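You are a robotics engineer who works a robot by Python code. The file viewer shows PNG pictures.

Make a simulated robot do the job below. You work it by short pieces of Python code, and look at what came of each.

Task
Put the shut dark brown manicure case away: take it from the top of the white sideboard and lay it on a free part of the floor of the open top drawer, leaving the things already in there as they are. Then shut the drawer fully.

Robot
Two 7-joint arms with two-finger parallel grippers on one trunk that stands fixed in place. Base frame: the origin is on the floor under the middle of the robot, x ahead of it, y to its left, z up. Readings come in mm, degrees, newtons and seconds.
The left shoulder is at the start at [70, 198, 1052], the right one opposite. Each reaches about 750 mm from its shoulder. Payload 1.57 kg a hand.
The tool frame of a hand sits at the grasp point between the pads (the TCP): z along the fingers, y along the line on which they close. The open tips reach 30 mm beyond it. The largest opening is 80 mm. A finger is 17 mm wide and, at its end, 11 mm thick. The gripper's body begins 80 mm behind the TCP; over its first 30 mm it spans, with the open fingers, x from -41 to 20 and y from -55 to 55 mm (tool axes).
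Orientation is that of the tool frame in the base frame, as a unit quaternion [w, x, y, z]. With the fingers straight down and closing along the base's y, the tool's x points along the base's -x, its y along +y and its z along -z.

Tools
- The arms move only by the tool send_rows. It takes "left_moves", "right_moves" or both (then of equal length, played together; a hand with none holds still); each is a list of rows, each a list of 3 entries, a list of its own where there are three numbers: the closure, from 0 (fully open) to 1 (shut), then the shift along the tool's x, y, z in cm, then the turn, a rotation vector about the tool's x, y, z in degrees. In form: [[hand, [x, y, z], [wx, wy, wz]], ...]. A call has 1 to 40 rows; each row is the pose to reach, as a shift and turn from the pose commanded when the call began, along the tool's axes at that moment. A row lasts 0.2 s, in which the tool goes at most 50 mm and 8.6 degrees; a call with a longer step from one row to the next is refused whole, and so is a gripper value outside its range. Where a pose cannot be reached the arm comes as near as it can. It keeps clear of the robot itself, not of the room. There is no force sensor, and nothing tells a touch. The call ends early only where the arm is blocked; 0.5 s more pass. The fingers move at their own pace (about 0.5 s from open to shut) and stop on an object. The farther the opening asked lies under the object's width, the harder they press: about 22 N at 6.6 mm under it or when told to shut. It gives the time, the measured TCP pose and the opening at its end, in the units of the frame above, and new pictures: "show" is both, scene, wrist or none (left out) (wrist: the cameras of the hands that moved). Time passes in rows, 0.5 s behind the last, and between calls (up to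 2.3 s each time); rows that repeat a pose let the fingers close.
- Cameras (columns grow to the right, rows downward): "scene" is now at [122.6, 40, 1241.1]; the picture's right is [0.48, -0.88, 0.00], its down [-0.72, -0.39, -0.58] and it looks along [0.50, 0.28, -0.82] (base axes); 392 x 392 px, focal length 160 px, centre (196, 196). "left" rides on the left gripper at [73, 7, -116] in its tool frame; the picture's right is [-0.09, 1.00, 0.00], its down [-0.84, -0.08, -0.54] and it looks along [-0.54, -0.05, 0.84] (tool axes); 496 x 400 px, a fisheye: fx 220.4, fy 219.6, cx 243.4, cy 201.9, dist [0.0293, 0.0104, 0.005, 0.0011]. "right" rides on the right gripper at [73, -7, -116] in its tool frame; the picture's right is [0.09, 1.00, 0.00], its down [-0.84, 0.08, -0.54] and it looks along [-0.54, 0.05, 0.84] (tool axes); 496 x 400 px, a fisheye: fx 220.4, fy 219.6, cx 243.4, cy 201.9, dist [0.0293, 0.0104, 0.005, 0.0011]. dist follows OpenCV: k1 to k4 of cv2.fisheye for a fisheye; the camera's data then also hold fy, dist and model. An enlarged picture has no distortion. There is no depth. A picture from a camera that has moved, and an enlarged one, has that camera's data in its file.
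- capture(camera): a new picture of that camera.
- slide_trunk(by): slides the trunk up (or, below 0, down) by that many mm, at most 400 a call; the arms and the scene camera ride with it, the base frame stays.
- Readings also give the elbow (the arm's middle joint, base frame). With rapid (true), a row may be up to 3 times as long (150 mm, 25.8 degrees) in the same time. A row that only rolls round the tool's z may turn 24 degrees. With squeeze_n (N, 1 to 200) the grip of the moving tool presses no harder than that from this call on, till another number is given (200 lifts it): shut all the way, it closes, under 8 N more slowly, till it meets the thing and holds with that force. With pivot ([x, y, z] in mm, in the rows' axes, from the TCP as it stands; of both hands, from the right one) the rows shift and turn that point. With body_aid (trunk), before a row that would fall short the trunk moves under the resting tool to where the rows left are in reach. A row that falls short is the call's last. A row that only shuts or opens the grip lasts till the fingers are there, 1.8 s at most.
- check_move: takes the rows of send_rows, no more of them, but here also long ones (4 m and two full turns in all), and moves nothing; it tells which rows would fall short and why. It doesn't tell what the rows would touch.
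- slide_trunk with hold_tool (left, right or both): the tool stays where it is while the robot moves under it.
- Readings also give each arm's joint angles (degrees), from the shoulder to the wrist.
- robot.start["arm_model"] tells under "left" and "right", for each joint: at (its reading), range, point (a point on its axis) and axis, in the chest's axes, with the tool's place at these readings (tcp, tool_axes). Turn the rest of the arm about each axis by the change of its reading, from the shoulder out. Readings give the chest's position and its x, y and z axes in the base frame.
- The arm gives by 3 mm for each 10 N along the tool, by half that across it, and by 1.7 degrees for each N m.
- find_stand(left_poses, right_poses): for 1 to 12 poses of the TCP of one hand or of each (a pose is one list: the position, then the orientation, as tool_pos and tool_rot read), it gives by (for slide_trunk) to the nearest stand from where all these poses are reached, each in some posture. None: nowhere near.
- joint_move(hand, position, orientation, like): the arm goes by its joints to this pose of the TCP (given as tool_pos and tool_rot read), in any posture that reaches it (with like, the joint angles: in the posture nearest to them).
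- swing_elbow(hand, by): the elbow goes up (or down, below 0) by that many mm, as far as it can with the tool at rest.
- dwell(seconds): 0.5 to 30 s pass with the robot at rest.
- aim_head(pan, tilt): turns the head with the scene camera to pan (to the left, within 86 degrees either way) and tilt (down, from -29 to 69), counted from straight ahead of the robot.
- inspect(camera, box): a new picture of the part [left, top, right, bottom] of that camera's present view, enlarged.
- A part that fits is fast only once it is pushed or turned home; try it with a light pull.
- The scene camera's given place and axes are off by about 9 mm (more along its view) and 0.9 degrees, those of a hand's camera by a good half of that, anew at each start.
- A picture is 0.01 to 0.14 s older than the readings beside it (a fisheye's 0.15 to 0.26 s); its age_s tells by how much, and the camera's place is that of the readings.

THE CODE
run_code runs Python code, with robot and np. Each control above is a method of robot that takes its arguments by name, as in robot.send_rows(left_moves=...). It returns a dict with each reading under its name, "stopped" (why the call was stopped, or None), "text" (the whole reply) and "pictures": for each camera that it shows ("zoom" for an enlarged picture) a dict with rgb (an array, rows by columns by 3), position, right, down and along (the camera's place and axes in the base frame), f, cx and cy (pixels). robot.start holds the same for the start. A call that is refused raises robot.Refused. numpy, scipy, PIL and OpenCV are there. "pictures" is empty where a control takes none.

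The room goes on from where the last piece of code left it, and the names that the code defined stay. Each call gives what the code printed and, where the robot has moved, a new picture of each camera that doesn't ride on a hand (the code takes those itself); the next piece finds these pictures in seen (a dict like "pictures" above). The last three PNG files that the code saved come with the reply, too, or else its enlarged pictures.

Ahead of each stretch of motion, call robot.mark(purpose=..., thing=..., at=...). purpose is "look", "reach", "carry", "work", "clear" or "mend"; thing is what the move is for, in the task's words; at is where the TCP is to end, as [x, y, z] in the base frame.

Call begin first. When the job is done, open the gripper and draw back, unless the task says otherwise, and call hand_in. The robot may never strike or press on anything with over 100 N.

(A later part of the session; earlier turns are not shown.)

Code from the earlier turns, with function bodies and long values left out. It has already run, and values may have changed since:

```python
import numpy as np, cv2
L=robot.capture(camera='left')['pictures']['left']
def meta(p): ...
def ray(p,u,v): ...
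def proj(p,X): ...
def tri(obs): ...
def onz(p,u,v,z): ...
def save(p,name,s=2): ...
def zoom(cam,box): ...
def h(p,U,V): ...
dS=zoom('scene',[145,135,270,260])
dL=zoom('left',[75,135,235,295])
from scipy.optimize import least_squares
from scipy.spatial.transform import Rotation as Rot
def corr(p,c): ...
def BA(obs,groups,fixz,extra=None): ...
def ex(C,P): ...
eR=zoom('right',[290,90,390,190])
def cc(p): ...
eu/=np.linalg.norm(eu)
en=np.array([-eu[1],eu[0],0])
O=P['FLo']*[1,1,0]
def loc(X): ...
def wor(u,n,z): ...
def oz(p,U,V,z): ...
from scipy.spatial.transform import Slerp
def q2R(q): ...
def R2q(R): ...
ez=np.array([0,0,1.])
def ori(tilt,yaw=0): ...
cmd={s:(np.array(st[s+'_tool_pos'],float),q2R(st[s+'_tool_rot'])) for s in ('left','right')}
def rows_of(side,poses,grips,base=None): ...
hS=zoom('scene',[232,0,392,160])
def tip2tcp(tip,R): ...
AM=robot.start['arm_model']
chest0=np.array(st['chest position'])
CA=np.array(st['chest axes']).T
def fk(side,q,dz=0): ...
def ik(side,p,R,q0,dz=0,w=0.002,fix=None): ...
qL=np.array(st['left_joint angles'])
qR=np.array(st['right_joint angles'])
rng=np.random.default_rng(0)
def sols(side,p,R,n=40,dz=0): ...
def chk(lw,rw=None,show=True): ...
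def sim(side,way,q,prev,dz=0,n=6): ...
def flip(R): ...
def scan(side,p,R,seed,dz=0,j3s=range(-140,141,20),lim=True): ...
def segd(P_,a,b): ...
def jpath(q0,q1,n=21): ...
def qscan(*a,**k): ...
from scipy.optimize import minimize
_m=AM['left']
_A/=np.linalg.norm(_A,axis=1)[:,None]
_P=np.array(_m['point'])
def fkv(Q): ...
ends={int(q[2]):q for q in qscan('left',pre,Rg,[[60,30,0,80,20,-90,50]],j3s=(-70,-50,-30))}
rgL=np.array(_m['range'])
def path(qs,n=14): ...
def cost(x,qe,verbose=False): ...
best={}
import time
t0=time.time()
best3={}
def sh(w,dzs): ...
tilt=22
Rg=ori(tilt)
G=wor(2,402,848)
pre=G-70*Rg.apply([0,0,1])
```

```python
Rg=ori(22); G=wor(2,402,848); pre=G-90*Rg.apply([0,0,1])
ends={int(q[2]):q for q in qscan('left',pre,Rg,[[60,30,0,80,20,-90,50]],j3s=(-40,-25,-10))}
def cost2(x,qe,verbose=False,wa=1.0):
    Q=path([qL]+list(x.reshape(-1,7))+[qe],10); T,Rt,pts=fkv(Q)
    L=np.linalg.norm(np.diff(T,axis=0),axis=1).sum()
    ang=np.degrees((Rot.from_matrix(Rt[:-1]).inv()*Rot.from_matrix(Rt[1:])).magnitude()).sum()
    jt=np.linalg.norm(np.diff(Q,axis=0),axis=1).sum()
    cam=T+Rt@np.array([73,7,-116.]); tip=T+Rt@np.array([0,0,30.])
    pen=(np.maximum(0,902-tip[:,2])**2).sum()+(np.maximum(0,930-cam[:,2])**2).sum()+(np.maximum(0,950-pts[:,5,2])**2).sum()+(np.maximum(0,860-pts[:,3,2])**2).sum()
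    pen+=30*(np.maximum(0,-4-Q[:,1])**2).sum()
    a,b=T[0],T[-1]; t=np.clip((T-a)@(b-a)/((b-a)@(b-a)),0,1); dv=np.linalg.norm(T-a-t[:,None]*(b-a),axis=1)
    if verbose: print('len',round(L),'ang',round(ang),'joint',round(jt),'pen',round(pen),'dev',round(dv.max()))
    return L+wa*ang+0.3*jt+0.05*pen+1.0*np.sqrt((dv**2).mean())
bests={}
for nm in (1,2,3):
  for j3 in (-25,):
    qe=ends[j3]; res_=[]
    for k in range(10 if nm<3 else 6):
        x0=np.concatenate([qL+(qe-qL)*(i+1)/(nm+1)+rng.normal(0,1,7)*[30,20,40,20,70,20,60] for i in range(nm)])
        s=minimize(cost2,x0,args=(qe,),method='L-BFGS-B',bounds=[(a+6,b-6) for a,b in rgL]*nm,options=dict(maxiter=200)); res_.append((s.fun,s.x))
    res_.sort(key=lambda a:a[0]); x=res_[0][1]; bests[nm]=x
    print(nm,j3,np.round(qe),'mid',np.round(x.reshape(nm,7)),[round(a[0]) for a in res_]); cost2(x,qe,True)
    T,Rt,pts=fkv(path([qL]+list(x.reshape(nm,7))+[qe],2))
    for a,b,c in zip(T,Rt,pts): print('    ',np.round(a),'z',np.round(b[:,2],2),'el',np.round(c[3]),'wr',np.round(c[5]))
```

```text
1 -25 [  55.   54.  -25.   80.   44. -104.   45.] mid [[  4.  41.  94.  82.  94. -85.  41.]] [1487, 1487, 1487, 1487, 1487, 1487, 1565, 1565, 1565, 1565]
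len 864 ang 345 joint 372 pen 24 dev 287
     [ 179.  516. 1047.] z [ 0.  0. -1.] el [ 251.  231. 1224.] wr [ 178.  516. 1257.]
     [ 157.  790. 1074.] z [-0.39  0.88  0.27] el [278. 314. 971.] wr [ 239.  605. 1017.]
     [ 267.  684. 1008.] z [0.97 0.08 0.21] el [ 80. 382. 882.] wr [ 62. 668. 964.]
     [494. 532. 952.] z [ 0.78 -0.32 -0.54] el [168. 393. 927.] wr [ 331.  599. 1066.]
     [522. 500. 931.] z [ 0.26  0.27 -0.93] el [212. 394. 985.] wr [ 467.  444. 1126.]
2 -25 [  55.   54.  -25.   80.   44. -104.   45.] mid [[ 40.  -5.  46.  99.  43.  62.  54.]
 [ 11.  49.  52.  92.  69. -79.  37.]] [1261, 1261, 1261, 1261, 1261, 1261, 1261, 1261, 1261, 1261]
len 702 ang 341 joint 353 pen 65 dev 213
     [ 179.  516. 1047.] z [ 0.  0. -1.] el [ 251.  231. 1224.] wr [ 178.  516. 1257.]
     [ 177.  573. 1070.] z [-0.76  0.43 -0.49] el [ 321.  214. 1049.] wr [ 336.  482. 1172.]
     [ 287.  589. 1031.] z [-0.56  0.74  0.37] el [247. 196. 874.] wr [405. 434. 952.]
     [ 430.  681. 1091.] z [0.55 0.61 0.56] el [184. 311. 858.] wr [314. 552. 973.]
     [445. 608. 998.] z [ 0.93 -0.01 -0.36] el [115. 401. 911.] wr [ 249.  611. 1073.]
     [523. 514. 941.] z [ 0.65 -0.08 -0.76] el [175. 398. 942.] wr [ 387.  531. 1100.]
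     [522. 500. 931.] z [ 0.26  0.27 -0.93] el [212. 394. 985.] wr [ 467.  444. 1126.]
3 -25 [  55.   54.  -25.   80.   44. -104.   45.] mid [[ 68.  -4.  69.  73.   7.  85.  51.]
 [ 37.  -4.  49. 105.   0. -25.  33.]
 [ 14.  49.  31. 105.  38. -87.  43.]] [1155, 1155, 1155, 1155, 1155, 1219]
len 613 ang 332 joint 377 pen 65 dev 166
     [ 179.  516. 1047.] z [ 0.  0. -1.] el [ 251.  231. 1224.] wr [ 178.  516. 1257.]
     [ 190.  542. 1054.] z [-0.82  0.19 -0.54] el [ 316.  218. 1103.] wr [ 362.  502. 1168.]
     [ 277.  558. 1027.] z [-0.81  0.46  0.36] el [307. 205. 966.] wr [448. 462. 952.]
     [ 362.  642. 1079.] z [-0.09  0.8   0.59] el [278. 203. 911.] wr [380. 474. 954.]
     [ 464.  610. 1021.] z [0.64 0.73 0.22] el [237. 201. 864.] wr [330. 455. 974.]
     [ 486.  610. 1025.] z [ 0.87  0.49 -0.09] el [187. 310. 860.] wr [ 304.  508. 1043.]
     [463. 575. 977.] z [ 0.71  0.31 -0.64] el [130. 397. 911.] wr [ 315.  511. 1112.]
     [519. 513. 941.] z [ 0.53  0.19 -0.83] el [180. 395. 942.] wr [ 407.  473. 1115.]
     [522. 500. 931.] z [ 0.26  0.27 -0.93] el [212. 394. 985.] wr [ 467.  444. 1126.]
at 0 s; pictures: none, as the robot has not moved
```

```python
p0,R0=cmd['left']
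off=p0-fk('left',qL)[0]
def design(pend,Rend,j3e,sc=0.55,j5c=None,N=20,j3c=None):
    qe=qscan('left',pend-off,Rend,[[100,0,0,60,-100,-70,-5]],j3s=(j3e,))[0]
    from scipy.interpolate import PchipInterpolator as PI
    j5c=(qL[4]+qe[4])/2 if j5c is None else j5c
    j3c=(qL[2]+qe[2])/2 if j3c is None else j3c
    f=PI([0,sc,1],np.array([[qL[2],qL[4],qL[5],qL[6]],[j3c,j5c,0,(qL[6]+qe[6])/2],[qe[2],qe[4],qe[5],qe[6]]]))
    q=qL.copy(); out=[];Q=[]
    for s in np.linspace(0,1,N+1)[1:]:
        a=f(s); p=p0+(pend-p0)*s
        g=lambda x: np.array([x[0],x[1],a[0],x[2],a[1],a[2],a[3]])
        x=least_squares(lambda x: fkv(g(x)[None])[0][0]+off-p,q[[0,1,3]]).x; q=g(x)
        out.append((p,fk('left',q)[1]));Q.append(q)
    out[-1]=(pend,Rend)
    return out,np.array(Q)
def angtot(w,R=None):
    Rs=[R or R0]+[a[1] for a in w]; return [np.degrees((a.inv()*b).magnitude()) for a,b in zip(Rs[:-1],Rs[1:])]
def probe(w):
    p,R=w[-1]; return w+[(p,R*Rot.from_euler('z',a,degrees=True)) for a in (-60,-120)]
print('plain',chk(probe([(pre,Rg)])))
for j3e,j3c,sc,j5c in ((100,85,.55,-30),(110,110,.6,-30),(120,120,.6,-40),(110,110,.6,0),(110,110,.6,-60)):
    w,Q=design(pre,Rg,j3e,sc,j5c,j3c=j3c); a=angtot(w)
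    print(j3e,j3c,sc,j5c,'ang',round(sum(a)),round(max(a),1),'minj2',Q[:,1].min().round(),'|',chk(w),'|',chk(probe(w)))
    for i in (3,7,11,15,19): print('     ',np.round(Q[i]),np.round(w[i][1].apply(ez),2))
```

```text
plain left hand would fall short: row 2, 3 (row 2: joint 7 at its end (1 is at the shoulder); short by 0.0 mm and 35.0 degrees; another posture of the arm reaches the last pose)
100 85 0.55 -30 ang 321 29.6 minj2 -50.0 | left hand would fall short: row 10, 11, 12, 13, 14, 15, 16, 17, 18, 19 (row 10: joint 4, 5 at its end (1 is at the shoulder); short by 4.0 mm and 81.0 degrees; another posture of the arm reaches the last pose) | left hand would fall short: row 10, 11, 12, 13, 14, 15, 16, 17, 18, 19, 21, 22 (row 10: joint 4, 5 at its end (1 is at the shoulder); short by 4.0 mm and 81.0 degrees; another posture of the arm reaches the last pose)
      [ 86. -32.  74. 114.  20.  58.  49.] [-0.68  0.71 -0.18]
      [ 73. -48.  80. 123.  -8.  24.  37.] [-0.12  0.97  0.19]
      [ 84. -49.  87. 125. -38.  -8.  23.] [ 0.34  0.94 -0.07]
      [102. -34.  93. 108. -70. -39.   9.] [ 0.51  0.66 -0.55]
      [ 106.   -6.  100.   59. -105.  -69.   -7.] [ 0.26  0.27 -0.93]
110 110 0.6 -30 ang 317 23.3 minj2 -43.0 | left hand would fall short: row 12, 13, 14, 15, 16, 17, 18 (row 12: joint 2, 5 at its end (1 is at the shoulder); short by 4.0 mm and 64.0 degrees; another posture of the arm reaches the last pose) | left hand would fall short: row 12, 13, 14, 15, 16, 17, 18, 21, 22 (row 12: joint 2, 5 at its end (1 is at the shoulder); short by 4.0 mm and 64.0 degrees; another posture of the arm reaches the last pose)
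      [126. -22.  89. 113.  26.  62.  52.] [-0.41  0.47 -0.78]
      [116. -40. 104. 119.   1.  31.  40.] [-0.27  0.92 -0.27]
      [115. -42. 110. 123. -30.  -0.  28.] [ 0.24  0.95 -0.21]
      [121. -27. 110. 110. -68. -32.  12.] [ 0.56  0.62 -0.55]
      [ 112.   -5.  110.   60. -116.  -64.   -5.] [ 0.26  0.27 -0.93]
120 120 0.6 -40 ang 317 23.1 minj2 -37.0 | left hand would fall short: row 12, 13, 14, 15, 16, 17 (row 12: joint 2, 7 at its end (1 is at the shoulder); short by 5.0 mm and 62.0 degrees; another posture of the arm reaches the last pose) | left hand would fall short: row 12, 13, 14, 15, 16, 17, 21, 22 (row 12: joint 2, 7 at its end (1 is at the shoulder); short by 5.0 mm and 62.0 degrees; another posture of the arm reaches the last pose)
      [135. -20.  94. 112.  22.  61.  52.] [-0.35  0.43 -0.83]
      [129. -35. 113. 119.  -7.  30.  41.] [-0.23  0.9  -0.37]
      [131. -35. 120. 122. -40.  -0.  29.] [ 0.27  0.91 -0.33]
      [134. -17. 120. 107. -80. -30.  14.] [ 0.59  0.52 -0.62]
      [ 117.   -3.  120.   61. -127.  -60.   -3.] [ 0.26  0.27 -0.93]
110 110 0.6 0 ang 324 31.2 minj2 -42.0 | left hand would fall short: row 14, 15, 16, 17 (row 14: the arm would meet the robot's body; short by 2.0 mm and 49.0 degrees; another posture of the arm reaches the last pose) | left hand would fall short: row 14, 15, 16, 17, 21, 22 (row 14: the arm would meet the robot's body; short by 2.0 mm and 49.0 degrees; another posture of the arm reaches the last pose)
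      [141. -17.  89. 119.  39.  62.  52.] [-0.06  0.33 -0.94]
      [126. -37. 104. 124.  23.  31.  40.] [-0.2   0.83 -0.53]
      [116. -42. 110. 127.  -0.  -0.  28.] [ 0.18  0.96 -0.22]
      [120. -29. 110. 116. -45. -32.  12.] [ 0.61  0.67 -0.42]
      [ 112.   -5.  110.   60. -116.  -64.   -5.] [ 0.26  0.27 -0.93]
110 110 0.6 -60 ang 318 25.8 minj2 -46.0 | left hand would fall short: row 10, 11, 12, 13, 14, 15, 16, 17 (row 10: joint 4, 5 at its end (1 is at the shoulder); short by 4.0 mm and 78.0 degrees; another posture of the arm reaches the last pose) | left hand would fall short: row 10, 11, 12, 13, 14, 15, 16, 17, 21, 22 (row 10: joint 4, 5 at its end (1 is at the shoulder); short by 4.0 mm and 78.0 degrees; another posture of the arm reaches the last pose)
      [105. -28.  89. 106.   7.  62.  52.] [-0.72  0.63 -0.3 ]
      [101. -44. 104. 117. -28.  31.  40.] [-0.19  0.98  0.07]
      [111. -44. 110. 120. -60.  -0.  28.] [ 0.29  0.94 -0.21]
      [119. -28. 110. 104. -89. -32.  12.] [ 0.47  0.62 -0.63]
      [ 112.   -5.  110.   60. -116.  -64.   -5.] [ 0.26  0.27 -0.93]
at 0 s; pictures: scene
```

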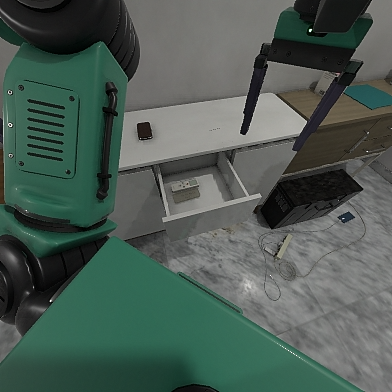

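```python
def report(qs,n=8):
    for a,b in zip(qs[:-1],qs[1:]):
        Q=path([a,b],n); T,Rt,pts=fkv(Q)
        print('hop',np.round(b),'dev',round(max(segd(p,T[0],T[-1]) for p in T)),'sink',round(min(T[0,2],T[-1,2])-T[:,2].min()))
        for q,t,r,pt in list(zip(Q,T,Rt,pts))[::2]:
            cam=t+r@np.array([73,7,-116.])
            print('   tcp',loc(t).round(),'cam',loc(cam).round(),'wr',loc(pt[5]).round(),'el',loc(pt[3]).round(),'cam-forearm',round(segd(cam,pt[4],pt[5])))
report([qL]+list(bests[2].reshape(2,7))+[ends[-25]])
_,Rr,pr=fk('right',qR); print('right start cam-forearm',segd(fk('right',qR)[0]+Rr.apply([73,-7,-116]),pr[4],pr[5]))
print('rest of the job')
wj=[(G,Rg),(wor(2,390,880),Rg),(wor(90,200,870),Rg),(wor(200,135,830),Rg),(wor(250,165,730),Rg),(wor(250,185,638),Rg),(wor(250,165,730),Rg),(wor(200,110,830),ori(25)),(wor(140,-50,825),ori(25,-15)),(wor(140,-50,765),ori(25,-15)),(wor(140,230,765),ori(40,-15))]
sim('left',wj,ends[-25].copy(),(pre,Rg))
# brown table and wall
L['cam']='L'
for z in (700,760,820): print(z,[loc(oz(L,U,V,z)).round() for U,V in ((665,95),(860,372),(985,255))])
print('top corners',[loc(oz(L,U,V,814)).round() for U,V in ((705,200),(872,440))])
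```

```text
hop [40. -5. 46. 99. 43. 62. 54.] dev 55 sink 0
   tcp [-254.  138. 1047.] cam [-311.   92. 1162.] wr [-254.  138. 1257.] el [  -2.  -14. 1224.] cam-forearm 119
   tcp [-288.  150. 1052.] cam [-282.  129. 1188.] wr [-186.  184. 1233.] el [  42.   17. 1144.] cam-forearm 119
   tcp [-295.  177. 1070.] cam [-227.  180. 1189.] wr [-118.  225. 1172.] el [  60.   24. 1049.] cam-forearm 119
   tcp [-272.  220. 1071.] cam [-158.  233. 1147.] wr [ -64.  248. 1075.] el [ 53.   4. 954.] cam-forearm 119
   tcp [-228.  265. 1031.] cam [ -93.  269. 1053.] wr [-35. 239. 952.] el [ 20. -41. 874.] cam-forearm 119
hop [ 11.  49.  52.  92.  69. -79.  37.] dev 116 sink 0
   tcp [-228.  265. 1031.] cam [ -93.  269. 1053.] wr [-35. 239. 952.] el [ 20. -41. 874.] cam-forearm 119
   tcp [-233.  368. 1080.] cam [-108.  318. 1051.] wr [-113.  253.  951.] el [-41. -19. 858.] cam-forearm 119
   tcp [-191.  432. 1090.] cam [-114.  334. 1034.] wr [-183.  259.  973.] el [-106.   -4.  858.] cam-forearm 119
   tcp [-143.  441. 1055.] cam [-131.  311. 1012.] wr [-238.  258. 1015.] el [-166.    5.  877.] cam-forearm 119
   tcp [-129.  391.  998.] cam [-171.  260. 1007.] wr [-270.  255. 1074.] el [-217.   12.  911.] cam-forearm 107
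hop [  55.   54.  -25.   80.   44. -104.   45.] dev 11 sink 3
   tcp [-129.  391.  998.] cam [-171.  260. 1007.] wr [-270.  255. 1074.] el [-217.   12.  911.] cam-forearm 107
   tcp [-55. 389. 965.] cam [-108.  268. 1000.] wr [-191.  283. 1084.] el [-194.   34.  924.] cam-forearm 101
   tcp [ -8. 380. 941.] cam [ -59.  266. 1000.] wr [-116.  296. 1100.] el [-173.   51.  942.] cam-forearm 95
   tcp [ 10. 372. 929.] cam [ -25.  262. 1004.] wr [ -51.  296. 1115.] el [-156.   65.  962.] cam-forearm 88
   tcp [  2. 368. 931.] cam [  -5.  257. 1012.] wr [   2.  290. 1126.] el [-144.   75.  985.] cam-forearm 81
right start cam-forearm 103.24882236908394
rest of the job
   [546. 523. 848.] [ 52.  51. -29.  67.  41. -89.  42.] 0.0 elbow [218. 383. 967.] wrist [ 491.  468. 1043.]
   [538. 515. 880.] [ 52.  53. -27.  73.  42. -95.  43.] 0.0 elbow [214. 389. 973.] wrist [ 482.  459. 1075.]
   [466. 318. 870.] [  32.   51.  -25.  121.   42. -115.   80.] 0.0 elbow [181. 384. 924.] wrist [ 411.  262. 1065.]
   [499. 194. 830.] [  45.   34.  -49.  111.   35. -115.   94.] 0.0 elbow [239. 320. 911.] wrist [ 443.  139. 1025.]
   [555. 181. 730.] [ 47.  25. -59.  85.  29. -95.  91.] 0.0 elbow [252. 283. 901.] wrist [500. 125. 925.]
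   [569. 195. 638.] [ 45.  20. -64.  65.  27. -77.  89.] 0.0 elbow [251. 259. 888.] wrist [514. 139. 833.]
   [555. 181. 730.] [ 47.  25. -59.  85.  29. -95.  91.] 0.0 elbow [252. 283. 901.] wrist [500. 125. 925.]
   [481. 177. 830.] [  49.   37.  -58.  117.   37. -115.  102.] 0.0 elbow [241. 329. 923.] wrist [ 419.  114. 1020.]
   [326. 105. 825.] [  71.   38.  -90.  144.   58. -115.  133.] 25.3 elbow [272. 331. 983.] wrist [ 279.   36. 1012.]
   [326. 105. 765.] [  39.   42.  -84.  144.   22. -115.  118.] 0.5 elbow [201. 344. 895.] wrist [250.  60. 955.]
   [523. 304. 765.] [ 47.  64. -73. 114.  22. -74.  91.] 0.0 elbow [173. 411. 966.] wrist [406. 236. 926.]
700 [array([-477.,  179.,  700.]), array([-482.,  664.,  700.]), array([-778.,  686.,  700.])]
760 [array([-456.,  168.,  760.]), array([-460.,  588.,  760.]), array([-717.,  608.,  760.])]
820 [array([-434.,  156.,  820.]), array([-438.,  513.,  820.]), array([-656.,  529.,  820.])]
top corners [array([-403.,  239.,  814.]), array([-416.,  645.,  814.])]
at 0 s; pictures: none, as the robot has not moved
```

```python
def camfore(q,side='left'):
    T,Rt,pt=fkv(q[None]); T,Rt,pt=T[0],Rt[0],pt[0]
    q2=q.copy(); 
    cam=T+Rt@np.array([73,7,-116.])
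    # axis 5 line
    qa=q.copy(); qa[4]+=180; w2=fkv(qa[None])[2][0][5]; foot=(pt[5]+w2)/2
    return round(segd(cam,pt[4],foot))
print('start',camfore(qL),'near',camfore(ends[-25]),camfore(np.array([45,34,-49,111,35,-115,94.])),camfore(np.array([71,44,-100,141,52,-103,143.])))
Rf=flip(Rg)
endsF={int(q[2]):q for q in qscan('left',pre,Rf,[[60,30,0,80,20,-90,-130]],j3s=(-70,-50,-30))}
bestF={}
for nm,j3 in ((1,-50),(2,-50),(2,-30),(2,-70)):
    qe=endsF[j3]; res_=[]
    for k in range(10):
        x0=np.concatenate([qL+(qe-qL)*(i+1)/(nm+1)+rng.normal(0,1,7)*[30,20,40,20,70,20,40] for i in range(nm)])
        s=minimize(cost2,x0,args=(qe,),method='L-BFGS-B',bounds=[(a+6,b-6) for a,b in rgL]*nm,options=dict(maxiter=200)); res_.append((s.fun,s.x))
    res_.sort(key=lambda a:a[0]); x=res_[0][1]; bestF[nm,j3]=x
    print(nm,j3,np.round(qe),'mid',np.round(x.reshape(nm,7)),[round(a[0]) for a in res_]); cost2(x,qe,True)
    T,Rt,pts=fkv(path([qL]+list(x.reshape(nm,7))+[qe],2))
    for a,b,c in zip(T,Rt,pts): print('    ',np.round(a),'z',np.round(b[:,2],2),'el',np.round(c[3]),'wr',np.round(c[5]))
```

```text
start 103 near 78 86 109
1 -50 [  68.   66.  -50.   83.   60.  -96. -127.] mid [[-19.  68.  26.  46.  32. 109. -50.]] [1625, 1625, 1625, 1625, 1625, 1625, 1625, 1643, 1643, 1643]
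len 963 ang 384 joint 465 pen 84 dev 211
     [ 179.  516. 1047.] z [ 0.  0. -1.] el [ 251.  231. 1224.] wr [ 178.  516. 1257.]
     [  94.  587. 1120.] z [-0.99 -0.12  0.12] el [241. 358. 959.] wr [ 301.  613. 1095.]
     [ 265.  589. 1107.] z [ 0.34 -0.53  0.78] el [ 67. 434. 967.] wr [193. 700. 944.]
     [ 578.  654. 1029.] z [0.94 0.29 0.17] el [138. 426. 970.] wr [380. 594. 994.]
     [522. 500. 931.] z [ 0.26  0.27 -0.93] el [ 190.  417. 1024.] wr [ 467.  444. 1126.]
2 -50 [  68.   66.  -50.   83.   60.  -96. -127.] mid [[ 51.  13.  45.  67.  14. 109.   3.]
 [-34.  50.  38. 105. -29.  -6. -35.]] [1386, 1386, 1386, 1386, 1387, 1396, 1396, 1396, 1396, 1396]
len 752 ang 399 joint 486 pen 90 dev 169
     [ 179.  516. 1047.] z [ 0.  0. -1.] el [ 251.  231. 1224.] wr [ 178.  516. 1257.]
     [ 163.  528. 1081.] z [-0.86  0.02 -0.5 ] el [ 315.  253. 1073.] wr [ 344.  523. 1187.]
     [ 249.  510. 1073.] z [-0.85 -0.03  0.53] el [269. 274. 918.] wr [427. 517. 963.]
     [ 373.  546. 1155.] z [ 0.44 -0.07  0.89] el [121. 345. 855.] wr [280. 561. 968.]
     [ 479.  534. 1003.] z [0.96 0.27 0.08] el [  7. 401. 918.] wr [278. 477. 986.]
     [582. 536. 944.] z [ 0.81  0.45 -0.39] el [136. 408. 932.] wr [ 413.  442. 1025.]
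     [522. 500. 931.] z [ 0.26  0.27 -0.93] el [ 190.  417. 1024.] wr [ 467.  444. 1126.]
2 -30 [  57.   58.  -30.   81.   48. -102. -132.] mid [[ 51.  15.  47.  70.  19. 109.   2.]
 [-19.  43.  33.  96.  -6.  17. -57.]] [1369, 1369, 1370, 1370, 1370, 1370, 1370, 1370, 1372, 1497]
len 759 ang 388 joint 434 pen 114 dev 163
     [ 179.  516. 1047.] z [ 0.  0. -1.] el [ 251.  231. 1224.] wr [ 178.  516. 1257.]
     [ 160.  531. 1069.] z [-0.84  0.01 -0.54] el [ 314.  257. 1072.] wr [ 336.  529. 1183.]
     [ 224.  523. 1062.] z [-0.89 -0.04  0.45] el [266. 281. 918.] wr [411. 532. 968.]
     [ 325.  559. 1158.] z [ 0.09 -0.02  1.  ] el [149. 334. 856.] wr [305. 563. 949.]
     [ 478.  539. 1017.] z [0.94 0.08 0.32] el [ 36. 378. 881.] wr [280. 523. 950.]
     [596. 548. 947.] z [ 0.88  0.36 -0.32] el [149. 390. 910.] wr [ 412.  472. 1013.]
     [522. 500. 931.] z [ 0.26  0.27 -0.93] el [206. 401. 993.] wr [ 467.  444. 1126.]
2 -70 [  83.   70.  -70.   83.   67.  -91. -124.] mid [[ 46.  -5.  74. 115. 106. -13. -22.]
 [ -8.  71.  73.  62. 112. -91. -85.]] [1402, 1406, 1406, 1420, 1420, 1420, 1420, 1420, 1420, 1420]
len 674 ang 438 joint 498 pen 68 dev 198
     [ 179.  516. 1047.] z [ 0.  0. -1.] el [ 251.  231. 1224.] wr [ 178.  516. 1257.]
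     [ 217.  677. 1062.] z [-0.42  0.84 -0.36] el [ 321.  217. 1054.] wr [ 305.  502. 1137.]
     [ 315.  652. 1088.] z [0.03 0.8  0.59] el [255. 203. 882.] wr [309. 484. 963.]
     [ 362.  668. 1107.] z [0.72 0.19 0.67] el [141. 356. 870.] wr [212. 628. 966.]
     [ 364.  626. 1071.] z [ 0.92 -0.36 -0.15] el [ 71. 443. 995.] wr [ 170.  702. 1101.]
     [490. 523. 956.] z [ 0.58 -0.33 -0.75] el [ 143.  433. 1003.] wr [ 369.  592. 1112.]
     [522. 500. 931.] z [ 0.26  0.27 -0.93] el [ 181.  423. 1047.] wr [ 467.  444. 1126.]
at 0 s; pictures: none, as the robot has not moved
```

```python
for tilt in (20,):
  Rg_=ori(tilt); pre_=G-70*Rg_.apply([0,0,1])
  for dz in (0,80,150):
    for yaw,(u0,n0) in ((-135,(150,110)),(-135,(240,140)),(-180,(130,110)),(-180,(250,120)),(-90,(120,100))):
        Rd=ori(tilt,yaw)
        w=[(pre_,Rg_),(G,Rg_),(wor(2,390,880),Rg_),(wor(40,280,875),ori(tilt,yaw/2)),(wor(u0-25,min(n0,120),830),Rd),(wor(u0,n0,740),Rd),(wor(u0,n0,638),Rd)]
        print(dz,yaw,u0,n0,chk(sh(w,dz))[:150])
```

```text
0 -135 150 110 every row is in reach
0 -135 240 140 every row is in reach
0 -180 130 110 every row is in reach
0 -180 250 120 every row is in reach
0 -90 120 100 left hand would fall short: row 5, 6, 7 (row 5: the arm would meet the robot's body; short by 26.0 mm and 6.0 degrees; another posture of the arm reac
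80 -135 150 110 every row is in reach
80 -135 240 140 every row is in reach
80 -180 130 110 every row is in reach
80 -180 250 120 left hand would fall short: row 7 (row 7: the arm is stretched; short by 67.0 mm and 0.0 degrees; the last pose is in reach with the trunk moved by -1
80 -90 120 100 left hand would fall short: row 5, 6, 7 (row 5: the arm would meet the robot's body; short by 38.0 mm and 9.0 degrees; another posture of the arm reac
150 -135 150 110 every row is in reach
150 -135 240 140 left hand would fall short: row 7 (row 7: the arm is stretched; short by 64.0 mm and 0.0 degrees; the last pose is in reach with the trunk moved by -1
150 -180 130 110 left hand would fall short: row 7 (row 7: the arm is stretched; short by 6.0 mm and 0.0 degrees; the last pose is in reach with the trunk moved by -10
150 -180 250 120 left hand would fall short: row 6, 7 (row 6: the arm is stretched; short by 28.0 mm and 0.0 degrees; the last pose is in reach with the trunk moved by
150 -90 120 100 left hand would fall short: row 5, 6, 7 (row 5: the arm would meet the robot's body; short by 40.0 mm and 10.0 degrees; another posture of the arm rea
at 0 s; pictures: scene
```

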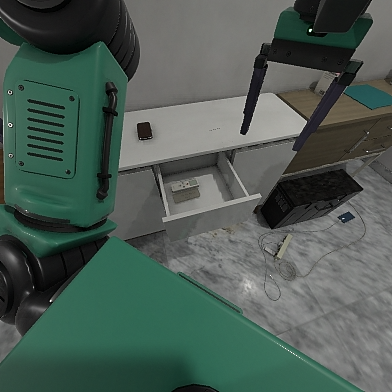

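```python
Rg=ori(20); pre=G-70*Rg.apply([0,0,1])
for yaw in (-105,-115,-125):
  for (u0,n0) in ((150,100),(190,105),(215,120),(235,135)):
        Rd=ori(20,yaw)
        w=[(pre,Rg),(G,Rg),(wor(2,390,880),Rg),(wor(40,280,875),ori(20,yaw/2)),(wor(u0-25,min(n0,120),830),Rd),(wor(u0,n0,740),Rd),(wor(u0,n0,638),Rd)]
        print(yaw,u0,n0,chk(w)[:130])
for tilt in (45,55,65,75):
  for yaw in (0,15,30):
    Rp=ori(tilt,yaw)
    for u in (220,):
        rw=[(tip2tcp(wor(u,-40,740),Rp),Rp),(tip2tcp(wor(u,100,740),Rp),Rp),(tip2tcp(wor(u,255,740),Rp),Rp)]
        print('R',tilt,yaw,u,chk(None,rw)[:135],'|| -100:',chk(None,sh(rw,-100))[:120])
```

```text
-105 150 100 left hand would fall short: row 5, 6, 7 (row 5: the arm would meet the robot's body; short by 26.0 mm and 7.0 degrees; another pos
-105 190 105 left hand would fall short: row 5, 6, 7 (row 5: the arm would meet the robot's body; short by 49.0 mm and 12.0 degrees; another po
-105 215 120 left hand would fall short: row 5, 6, 7 (row 5: the arm would meet the robot's body; short by 47.0 mm and 12.0 degrees; another po
-105 235 135 left hand would fall short: row 5, 6, 7 (row 5: the arm would meet the robot's body; short by 60.0 mm and 14.0 degrees; another po
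-115 150 100 left hand would fall short: row 5, 6, 7 (row 5: the arm would meet the robot's body; short by 12.0 mm and 3.0 degrees; another pos
-115 190 105 left hand would fall short: row 5, 6, 7 (row 5: the arm would meet the robot's body; short by 35.0 mm and 9.0 degrees; another pos
-115 215 120 left hand would fall short: row 5, 6, 7 (row 5: the arm would meet the robot's body; short by 30.0 mm and 8.0 degrees; another pos
-115 235 135 left hand would fall short: row 5, 6, 7 (row 5: the arm would meet the robot's body; short by 39.0 mm and 9.0 degrees; another pos
-125 150 100 left hand would fall short: row 6, 7 (row 6: the arm would meet the robot's body; short by 90.0 mm and 0.0 degrees; another postur
-125 190 105 left hand would fall short: row 5, 6, 7 (row 5: the arm would meet the robot's body; short by 19.0 mm and 6.0 degrees; another pos
-125 215 120 left hand would fall short: row 5, 6, 7 (row 5: the arm would meet the robot's body; short by 10.0 mm and 3.0 degrees; another pos
-125 235 135 left hand would fall short: row 5, 6 (row 5: the arm would meet the robot's body; short by 21.0 mm and 6.0 degrees; another postur
R 45 0 220 right hand would fall short: row 3 (row 3: joint 7 at its end (1 is at the shoulder); short by 33.0 mm and 0.0 degrees; the last pose i || -100: right hand would fall short: row 3 (row 3: joint 7 at its end (1 is at the shoulder); short by 19.0 mm and 0.0 degrees; 
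R 45 15 220 right hand would fall short: row 3 (row 3: the arm would meet the robot's body; short by 109.0 mm and 0.0 degrees; the last pose is in  || -100: right hand would fall short: row 3 (row 3: joint 7 at its end (1 is at the shoulder); short by 143.0 mm and 0.0 degrees;
R 45 30 220 right hand would fall short: row 1, 2, 3 (row 1: joint 7 at its end (1 is at the shoulder); short by 33.0 mm and 10.0 degrees; no clear || -100: right hand would fall short: row 1, 2, 3 (row 1: joint 7 at its end (1 is at the shoulder); short by 41.0 mm and 15.0 de
R 55 0 220 right hand would fall short: row 3 (row 3: joint 7 at its end (1 is at the shoulder); short by 12.0 mm and 0.0 degrees; another posture || -100: every row is in reach
R 55 15 220 right hand would fall short: row 3 (row 3: joint 2, 3 at its end (1 is at the shoulder); short by 46.0 mm and 0.0 degrees; the last pos || -100: right hand would fall short: row 3 (row 3: the arm would meet the robot's body; short by 69.0 mm and 0.0 degrees; anothe
R 55 30 220 right hand would fall short: row 1, 3 (row 1: joint 7 at its end (1 is at the shoulder); short by 57.0 mm and 15.0 degrees; no clear po || -100: right hand would fall short: row 1, 2, 3 (row 1: joint 7 at its end (1 is at the shoulder); short by 44.0 mm and 16.0 de
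R 65 0 220 right hand would fall short: row 1, 3 (row 1: joint 5 at its end (1 is at the shoulder); short by 46.0 mm and 10.0 degrees; another pos || -100: every row is in reach
R 65 15 220 right hand would fall short: row 3 (row 3: the arm would meet the robot's body; short by 14.0 mm and 0.0 degrees; another posture of th || -100: every row is in reach
R 65 30 220 right hand would fall short: row 3 (row 3: joint 2 at its end (1 is at the shoulder); short by 41.0 mm and 0.0 degrees; the last pose i || -100: right hand would fall short: row 1, 2, 3 (row 1: joint 7 at its end (1 is at the shoulder); short by 48.0 mm and 19.0 de
R 75 0 220 right hand would fall short: row 1 (row 1: joint 5 at its end (1 is at the shoulder); short by 77.0 mm and 18.0 degrees; another postur || -100: right hand would fall short: row 1 (row 1: joint 4 at its end (1 is at the shoulder); short by 41.0 mm and 14.0 degrees;
R 75 15 220 right hand would fall short: row 3 (row 3: joint 5 at its end (1 is at the shoulder); short by 10.0 mm and 0.0 degrees; another posture || -100: every row is in reach
R 75 30 220 right hand would fall short: row 3 (row 3: joint 5 at its end (1 is at the shoulder); short by 49.0 mm and 0.0 degrees; the last pose i || -100: right hand would fall short: row 3 (row 3: joint 2 at its end (1 is at the shoulder); short by 9.0 mm and 0.0 degrees; a
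at 0 s; pictures: scene
```

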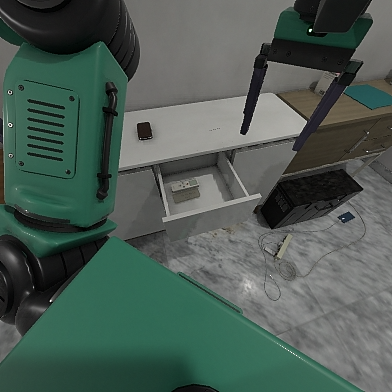

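```python
w=[(pre,Rg),(G,Rg),(wor(2,390,880),Rg),(wor(40,280,875),ori(20,-70)),(wor(190,120,830),ori(20,-140)),(wor(215,120,740),ori(20,-140)),(wor(215,120,638),ori(20,-140))]
print('alone',chk(w))
print('right put in the way',chk(w,[(np.array([400,130,1000.]),cmd['right'][1])]*len(w)))
for yaw in (-130,-135,-140,-150):
  for (u0,n0) in ((215,110),(235,115),(250,120)):
        Rd=ori(20,yaw)
        w=[(pre,Rg),(G,Rg),(wor(2,390,880),Rg),(wor(50,280,875),ori(20,yaw*.55)),(wor(u0-45,n0+15,850),Rd),(wor(u0,n0,780),Rd),(wor(u0,n0,710),Rd),(wor(u0,n0,638),Rd)]
        print(yaw,u0,n0,chk(w)[:130])
gS=zoom('scene',[215,130,255,170]); gS['cam']='S'
gR=zoom('right',[255,195,315,255]); gR['cam']='R'
gL=zoom('left',[190,200,250,260]); gL['cam']='L'
for n,c in (('gS',gS),('gR',gR),('gL',gL)): save(c,n+'.png')
```

```text
alone every row is in reach
right put in the way left hand would fall short: row 5, 6, 7 (row 5: the arm would meet the other arm; short by 11.0 mm and 3.0 degrees; another posture of the arm reaches the last pose)
-130 215 110 left hand would fall short: row 6, 7, 8 (row 6: the arm would meet the robot's body; short by 56.0 mm and 0.0 degrees; another pos
-130 235 115 left hand would fall short: row 6, 7, 8 (row 6: the arm would meet the robot's body; short by 52.0 mm and 0.0 degrees; another pos
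-130 250 120 left hand would fall short: row 6, 7 (row 6: the arm would meet the robot's body; short by 30.0 mm and 0.0 degrees; another postur
-135 215 110 left hand would fall short: row 6, 7, 8 (row 6: the arm would meet the robot's body; short by 34.0 mm and 0.0 degrees; another pos
-135 235 115 left hand would fall short: row 6 (row 6: the arm would meet the robot's body; short by 24.0 mm and 0.0 degrees; another posture o
-135 250 120 every row is in reach
-140 215 110 left hand would fall short: row 6 (row 6: the arm would meet the robot's body; short by 13.0 mm and 0.0 degrees; another posture o
-140 235 115 every row is in reach
-140 250 120 every row is in reach
-150 215 110 every row is in reach
-150 235 115 every row is in reach
-150 250 120 every row is in reach
at 0 s; pictures: scene, gS.png, gR.png, gL.png
```

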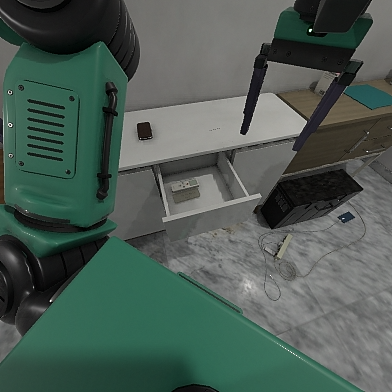

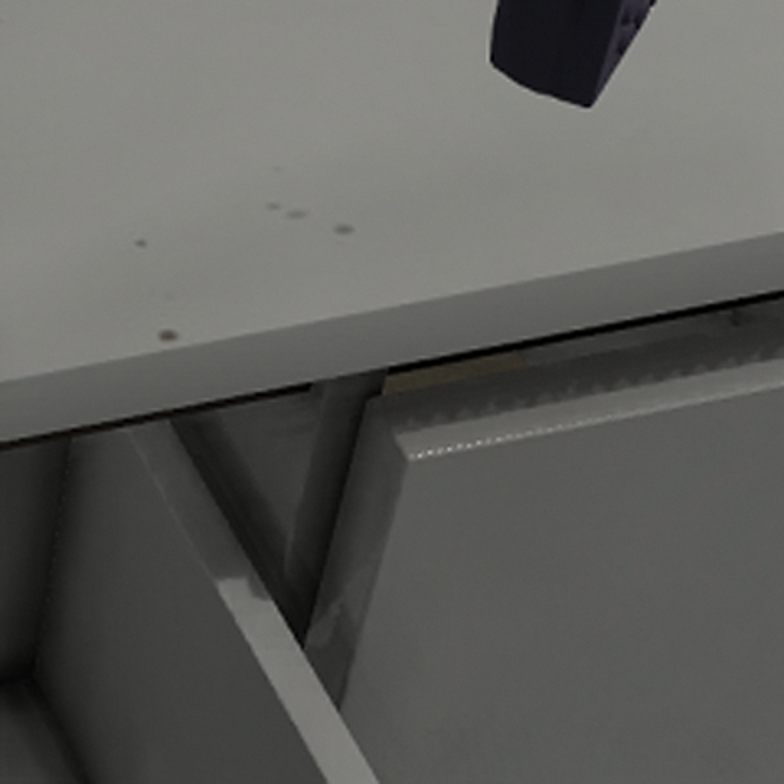

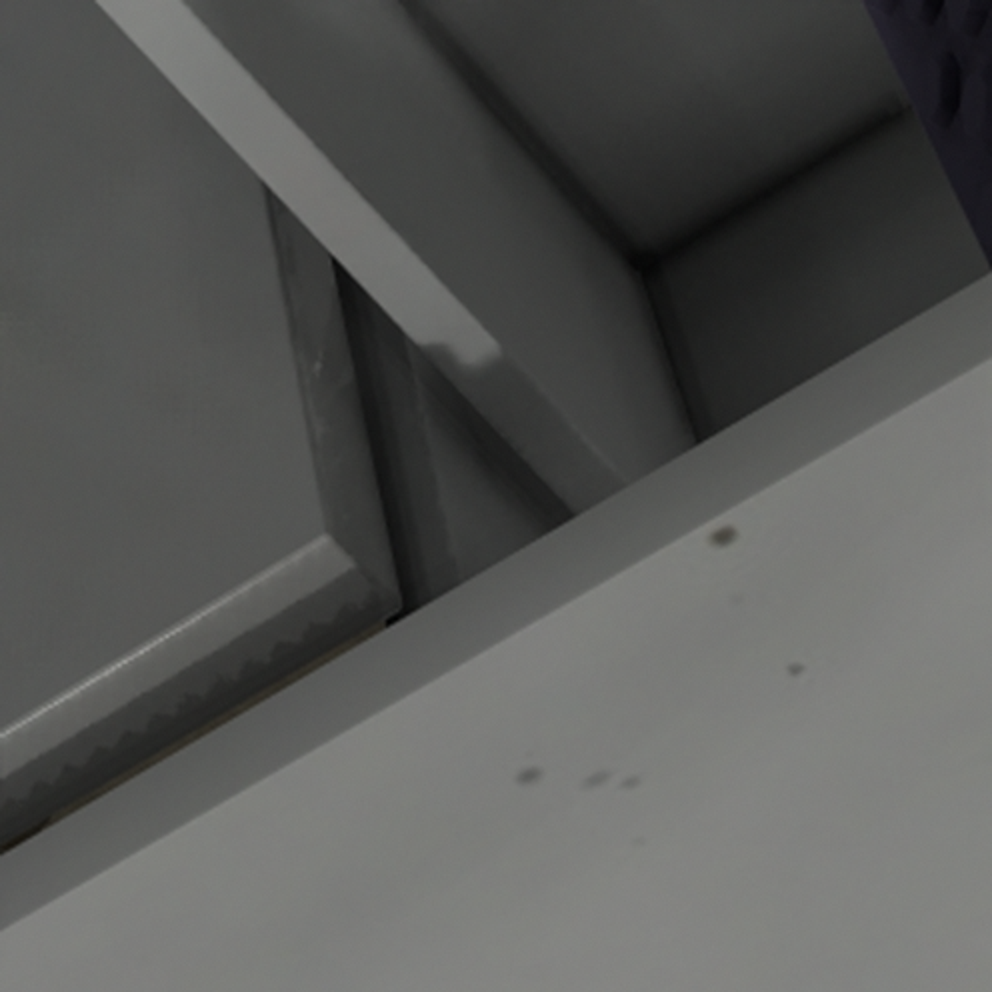

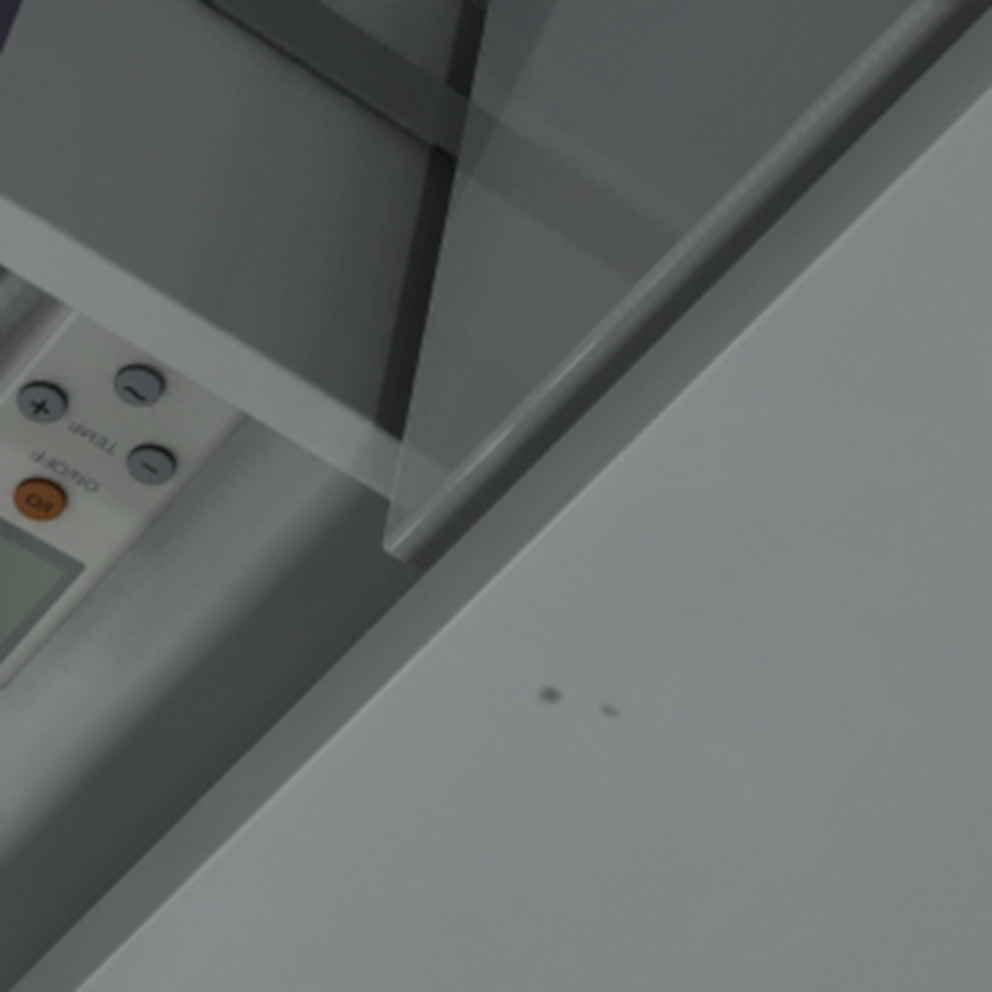

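```python
def tric(o): return tri([(cc(p),u,v) for p,u,v in o])
print('right door corner',loc(tric([h(gS,408,461),h(gR,325,534)])[0]),loc(oz(gS,408,461,767.6)),loc(oz(gR,325,534,767.6)))
print('left door corner',loc(tric([h(gL,386,546),h(eR,978,618)])[0]),loc(oz(gL,386,546,767.6)))
print('side wall top',loc(tric([h(gS,268,594),h(gR,500,343)])[0]),loc(tric([h(dL,468,277),h(dS,140,513)])[0]))
hS['cam']='S'
for U,V in ((400,155),(565,160),(440,5),(683,5)):
    o,d=ray(cc(hS),U/2,V/2)
    print([np.round(cmd['right'][1].inv().apply(o+d*(x-o[0])/d[0]-cmd['right'][0])) for x in (290,305,320)])
# boxes in (u,n,z)
boxes={'front':([0,0,566],[365,17,768]),'top':([-410,241,794],[800,645,814]),'wallR':([339,17,590],[351,350,750]),'wallL':([14,17,590],[26,350,750]),'needle':([48,168,604],[188,222,616]),'remote':([48,224,604],[192,272,626])}
def locv(X): X=np.atleast_2d(X)-O; return np.c_[X@eu,X@en,X[:,2]]
def boxd(Pw,b):
    Lc=locv(Pw); return np.linalg.norm(np.maximum(0,np.maximum(np.array(b[0])-Lc,Lc-np.array(b[1]))),axis=1)
def grid(lo,hi,n=5): return np.array(np.meshgrid(*[np.linspace(a,b,n) for a,b in zip(lo,hi)])).reshape(3,-1).T
hand={'fing':np.vstack([grid([-9,40,0],[9,53,30]),grid([-9,-53,0],[9,-40,30]),grid([-25,40,-80],[15,55,-30]),grid([-25,-55,-80],[15,-40,-30])]),'body':grid([-41,-55,-150],[30,55,-80],7),'cam':grid([55,-10,-150],[100,24,-100])}
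def clear(p,R,q,casepts=None):
    out={}
    parts={k:(p+R.apply(v),0) for k,v in hand.items()}
    if casepts is not None: parts['case']=(p+R.apply(casepts),0)
    pt=fkv(q[None])[2][0]; qa=q.copy(); qa[4]+=180; foot=(pt[5]+fkv(qa[None])[2][0][5])/2
    parts['wrist']=(np.vstack([np.linspace(pt[5],p+R.apply([0,0,-150]),6),np.linspace(pt[5],foot,6)]),40)
    parts['fore']=(np.linspace(pt[4],foot,12),42)
    for k,(Pw,r) in parts.items():
        for b in boxes: out[k,b]=boxd(Pw,boxes[b]).min()-r
    return out
def evalpath(w,casepts,start=3):
    q=qL.copy(); prev=cmd['left']; m={}
    for i,(p,R) in enumerate(w):
        sl=Slerp([0,1],Rot.concatenate([prev[1],R]))
        for s in np.linspace(0,1,6)[1:]:
            pp_=prev[0]+(p-prev[0])*s; q,e=ik('left',pp_,sl(s),q,w=0.02)
            if i>=start:
                for k,v in clear(pp_,sl(s),q,casepts).items(): m[k]=min(m.get(k,1e9),v)
        prev=(p,R)
    print('   q',np.round(q),round(e,1),{k:round(v) for k,v in m.items() if v<35})
cp=np.array([wor(u,n,z) for u,n,z in grid([-27,375,815],[31,485,835])])
for far in (0,1):
  F=flip if far else (lambda R:R)
  for yaw,u0,n0,n1 in ((-140,240,113,113),(-135,245,130,120),(-140,235,125,115),(-150,240,125,115)):
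        Rd=F(ori(20,yaw)); 
        w=[(pre,F(Rg)),(G,F(Rg)),(wor(2,390,880),F(Rg)),(wor(50,280,875),F(ori(20,yaw*.55))),(wor(u0-45,n0+15,850),Rd),(wor(u0,n0,780),Rd),(wor(u0,(n0+n1)/2,710),Rd),(wor(u0,n1,638),Rd)]
        print(far,yaw,u0,n0,n1,chk(w)[:130]); evalpath(w,F(Rg).inv().apply(cp-G))
```

```text
right door corner [373.7 246.6 763.6] [370.8 242.8 767.6] [372.1 243.3 767.6]
left door corner [ -4.8 249.6 769.5] [ -4.7 248.2 767.6]
side wall top [336.4 242.  741.5] [ 11.   26.9 734.1]
[array([  99.,    5., -122.]), array([  84.,    5., -120.]), array([  69.,    6., -118.])]
[array([  99.,  -15., -123.]), array([  84.,  -16., -121.]), array([  69.,  -17., -119.])]
[array([  99.,    8., -135.]), array([  84.,    8., -134.]), array([  69.,    9., -133.])]
[array([  99.,  -18., -137.]), array([  84.,  -19., -136.]), array([  69.,  -21., -135.])]
0 -140 240 113 113 every row is in reach
   q [ 93. -16. 147.  73.  79.  55.  31.] 0.0 {('fing', 'top'): 16, ('body', 'top'): 32, ('cam', 'top'): 1, ('case', 'front'): 14, ('case', 'top'): 18, ('case', 'wallR'): 23}
0 -135 245 130 120 every row is in reach
   q [ 91. -16. 145.  72.  83.  55.  35.] 0.0 {('fing', 'top'): 15, ('body', 'top'): 23, ('cam', 'top'): 0, ('case', 'front'): 24, ('case', 'top'): 14, ('case', 'wallR'): 15, ('wrist', 'top'): 33}
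0 -140 235 125 115 every row is in reach
   q [ 92. -16. 145.  74.  81.  56.  30.] 0.0 {('fing', 'top'): 15, ('body', 'top'): 27, ('cam', 'top'): 0, ('case', 'front'): 16, ('case', 'top'): 15, ('case', 'wallR'): 28, ('wrist', 'top'): 34}
0 -150 240 125 115 every row is in reach
   q [ 89. -16. 141.  66.  78.  61.  27.] 0.0 {('fing', 'top'): 15, ('body', 'top'): 27, ('cam', 'top'): 0, ('case', 'front'): 12, ('case', 'top'): 14, ('case', 'wallR'): 32, ('wrist', 'top'): 27, ('fore', 'top'): 27}
1 -140 240 113 113 left hand would fall short: row 4, 5, 6, 7, 8 (row 4: joint 7 at its end (1 is at the shoulder); short by 39.0 mm and 93.0 degrees
   q [  93.  -16.  147.   73.   79.   55. -149.] 0.0 {('fing', 'top'): 16, ('body', 'top'): 24, ('cam', 'front'): 35, ('case', 'front'): 14, ('case', 'top'): 18, ('case', 'wallR'): 23}
1 -135 245 130 120 left hand would fall short: row 4, 5, 6, 7, 8 (row 4: joint 7 at its end (1 is at the shoulder); short by 38.0 mm and 95.0 degrees
   q [  92.  -15.  147.   72.   80.   54. -145.] 0.0 {('fing', 'top'): 15, ('body', 'top'): 16, ('case', 'front'): 24, ('case', 'top'): 14, ('case', 'wallR'): 15, ('wrist', 'top'): 33}
1 -140 235 125 115 left hand would fall short: row 4, 5, 6, 7, 8 (row 4: joint 7 at its end (1 is at the shoulder); short by 39.0 mm and 93.0 degrees
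   q [  93.  -15.  147.   74.   79.   55. -150.] 0.0 {('fing', 'top'): 15, ('body', 'top'): 19, ('case', 'front'): 16, ('case', 'top'): 15, ('case', 'wallR'): 28, ('wrist', 'top'): 34}
1 -150 240 125 115 left hand would fall short: row 4, 5, 6, 7, 8 (row 4: joint 7 at its end (1 is at the shoulder); short by 38.0 mm and 88.0 degrees
   q [  91.  -13.  147.   66.   71.   58. -152.] 0.0 {('fing', 'top'): 15, ('body', 'top'): 18, ('cam', 'front'): 34, ('case', 'front'): 12, ('case', 'top'): 14, ('case', 'wallR'): 32, ('wrist', 'top'): 27, ('fore', 'top'): 26}
at 0 s; pictures: scene
```

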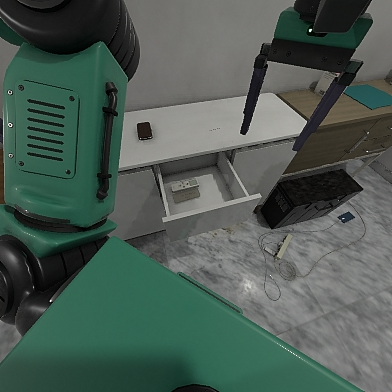

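```python
def rows_of(side,poses,grips,base=None):
    p0,R0=base or cmd[side]
    if np.isscalar(grips): grips=[grips]*len(poses)
    out=[];last=np.zeros(3)
    for (p,R),g in zip(poses,grips):
        v=np.degrees((R0.inv()*R).as_rotvec()); a=np.linalg.norm(v)
        if a>1e-6:
            v2=v*(a-360)/a
            if np.linalg.norm(v2-last)<np.linalg.norm(v-last): v=v2
        last=v
        out.append([float(g),(R0.inv().apply(p-p0)/10).tolist(),v.tolist()])
    return out
def oriF(t,y=0): return flip(ori(t,y))
Rg=oriF(20); pre=G-60*Rg.apply(ez)
def ease(N,a=0.3):
    t=np.linspace(0,1,2001); v=np.minimum(1,np.minimum(np.sin(np.pi/2*np.minimum(t/a,1))**2,np.sin(np.pi/2*np.minimum((1-t)/a,1))**2))+1e-3
    s=np.cumsum(v); s=(s-s[0])/(s[-1]-s[0]); return np.interp(np.linspace(0,1,N+1)[1:],t,s)
def bez(Pts,s):
    Pts=np.array(Pts,float)
    while len(Pts)>1: Pts=Pts[:-1]*(1-s)+Pts[1:]*s
    return Pts[0]
def steps(side,w):
    a=[cmd[side]]+list(w)
    return round(max(np.linalg.norm(x[0]-y[0]) for x,y in zip(a[:-1],a[1:])),1),round(max(np.degrees((x[1].inv()*y[1]).magnitude()) for x,y in zip(a[:-1],a[1:])),1)
sl=Slerp([0,1],Rot.concatenate([cmd['left'][1],Rg]))
reach=[(bez([cmd['left'][0],pre-70*Rg.apply(ez),pre],s),sl(s)) for s in ease(22,0.22)]
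print(steps('left',reach),chk(reach))
for yaw,u0,n0,n1 in ((-135,240,128,122),(-140,235,122,120),(-140,230,125,120),(-145,235,125,122)):
    Rd=oriF(20,yaw)
    w=reach+[(G,Rg),(wor(2,390,880),Rg),(wor(25,335,878),oriF(20,yaw*.27)),(wor(50,280,875),oriF(20,yaw*.55)),(wor(110,200,865),oriF(20,yaw*.8)),(wor(u0-45,n0+15,850),Rd),(wor(u0,n0,780),Rd),(wor(u0,(n0+n1)/2,710),Rd),(wor(u0,n1,638),Rd)]
    print(yaw,u0,n0,n1,chk(w)[:150])
```

```text
(np.float64(34.8), np.float64(7.9)) every row is in reach
-135 240 128 122 every row is in reach
-140 235 122 120 every row is in reach
-140 230 125 120 every row is in reach
-145 235 125 122 every row is in reach
at 0 s; pictures: scene
```

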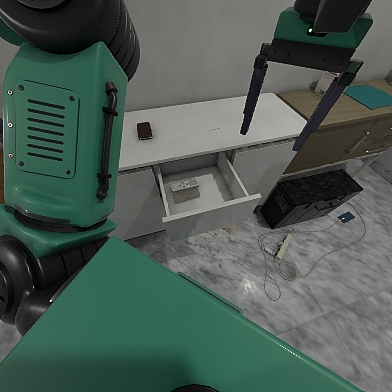

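```python
def go(left=None,right=None,gl=0,gr=0,**kw):
    a={}
    if left: a['left_moves']=rows_of('left',left,gl)
    if right: a['right_moves']=rows_of('right',right,gr)
    r=robot.send_rows(**a,**kw); print(r['text'])
    for s,w in (('left',left),('right',right)):
        if w:
            m=(np.array(r[s+'_tool_pos'],float),q2R(r[s+'_tool_rot']))
            print(s,'err',np.round(m[0]-w[-1][0],1),round(np.degrees((m[1].inv()*w[-1][1]).magnitude()),2),'loc',loc(m[0]))
            cmd[s]=w[-1] if not r['stopped'] else m
    return r
robot.mark(purpose='reach',thing='dark brown manicure case',at=G.round().tolist())
r1=go(left=reach,gl=0)
L1=robot.capture(camera='left')['pictures']['left']; L1['cam']='L'; save(L1,'L1.png'); print(meta(L1))
```

```text
t: 5.5
left_tool_pos: [529.8, 509.5, 907.0]
left_tool_rot: [-0.066, 0.91, 0.377, 0.16]
left_grip_width: 79.9
left_joint angles: [117.6, 0.7, 114.2, 77.7, 66.0, 56.7, -26.6]
left_elbow: [296.7, 227.4, 1154.1]
right_tool_pos: [388.4, 37.1, 1104.6]
right_tool_rot: [0.0, -0.001, 1.0, -0.001]
right_grip_width: 79.9
right_joint angles: [121.5, 5.9, -81.8, 57.6, -67.7, 115.2, -121.0]
right_elbow: [284.7, -195.4, 1186.7]
left joints allow a turn about the tool's z of: [170.0, -200.0]
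trunk travel left (down, up): [-625.0, 315.0]
chest position: [2.6, 0.3, 1051.4]
chest axes: [[1.0, 0.0, -0.0029], [0.0, 1.0, -0.0011], [0.0029, 0.0011, 1.0]]
head pan, tilt: [28.8, 54.7]
left err [-1.9  0.6  2.6] 0.25 loc [3.000e-01 3.806e+02 9.070e+02]
{'position': array([ 555.7,  523.8, 1039.8]), 'right': array([ 0.6434, -0.765 , -0.0291]), 'down': array([-0.7413, -0.632 ,  0.2262]), 'along': array([-0.1913, -0.124 , -0.9737]), 'f': 220.4, 'cx': 243.4, 'cy': 201.9, 'fy': 219.6, 'dist': array([0.0293, 0.0104, 0.005 , 0.0011]), 'model': 'fisheye', 'age_s': 0.202, 'cam': 'L'}
at 6 s; pictures: scene, L1.png
```

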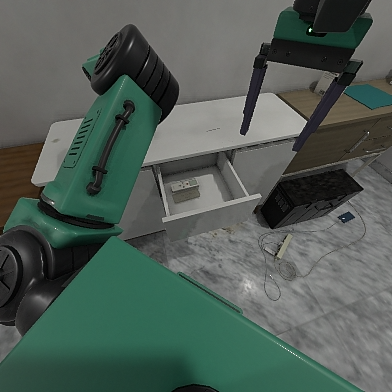

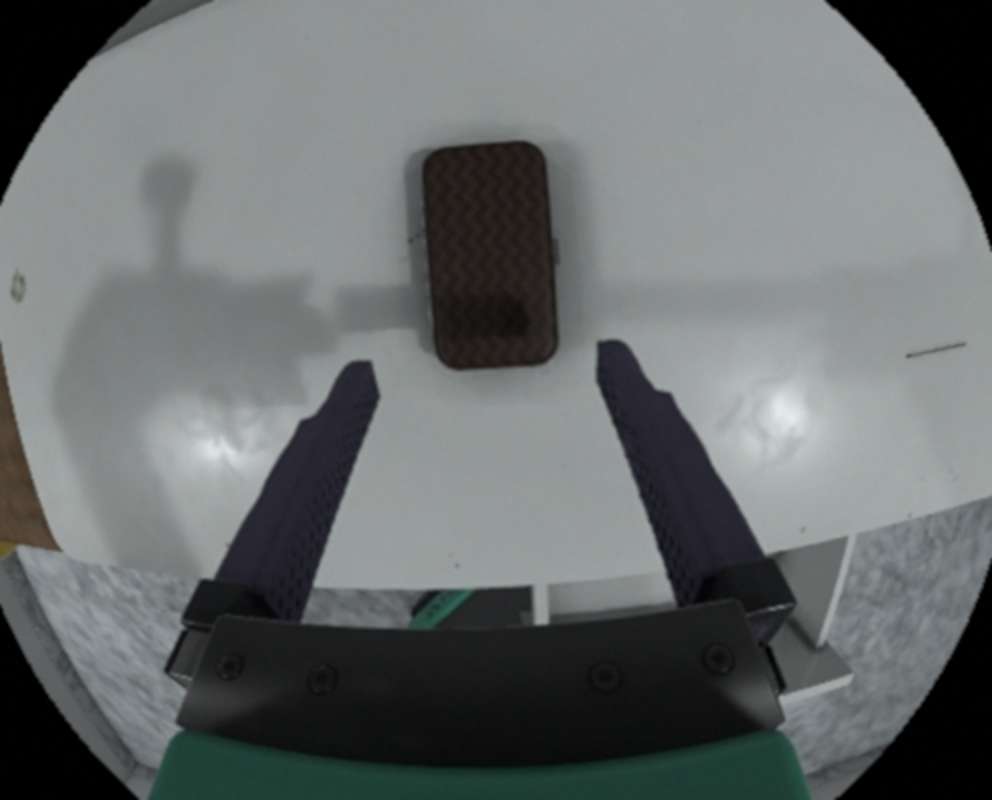

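```python
def Z(cam,box):
    p=zoom(cam,box); p['cam']={'left':'L','right':'R','scene':'S'}[cam]; return p
aL=Z('left',[165,55,325,215]); aR=Z('right',[372,140,492,260]); bL=Z('left',[380,150,496,290])
for n,c in (('aL',aL),('aR',aR),('bL',bL)): save(c,n+'.png'); print(c['rgb'].shape)
```

```text
(496, 496, 3)
(496, 496, 3)
(496, 496, 3)
at 6 s; pictures: aL.png, aR.png, bL.png
```

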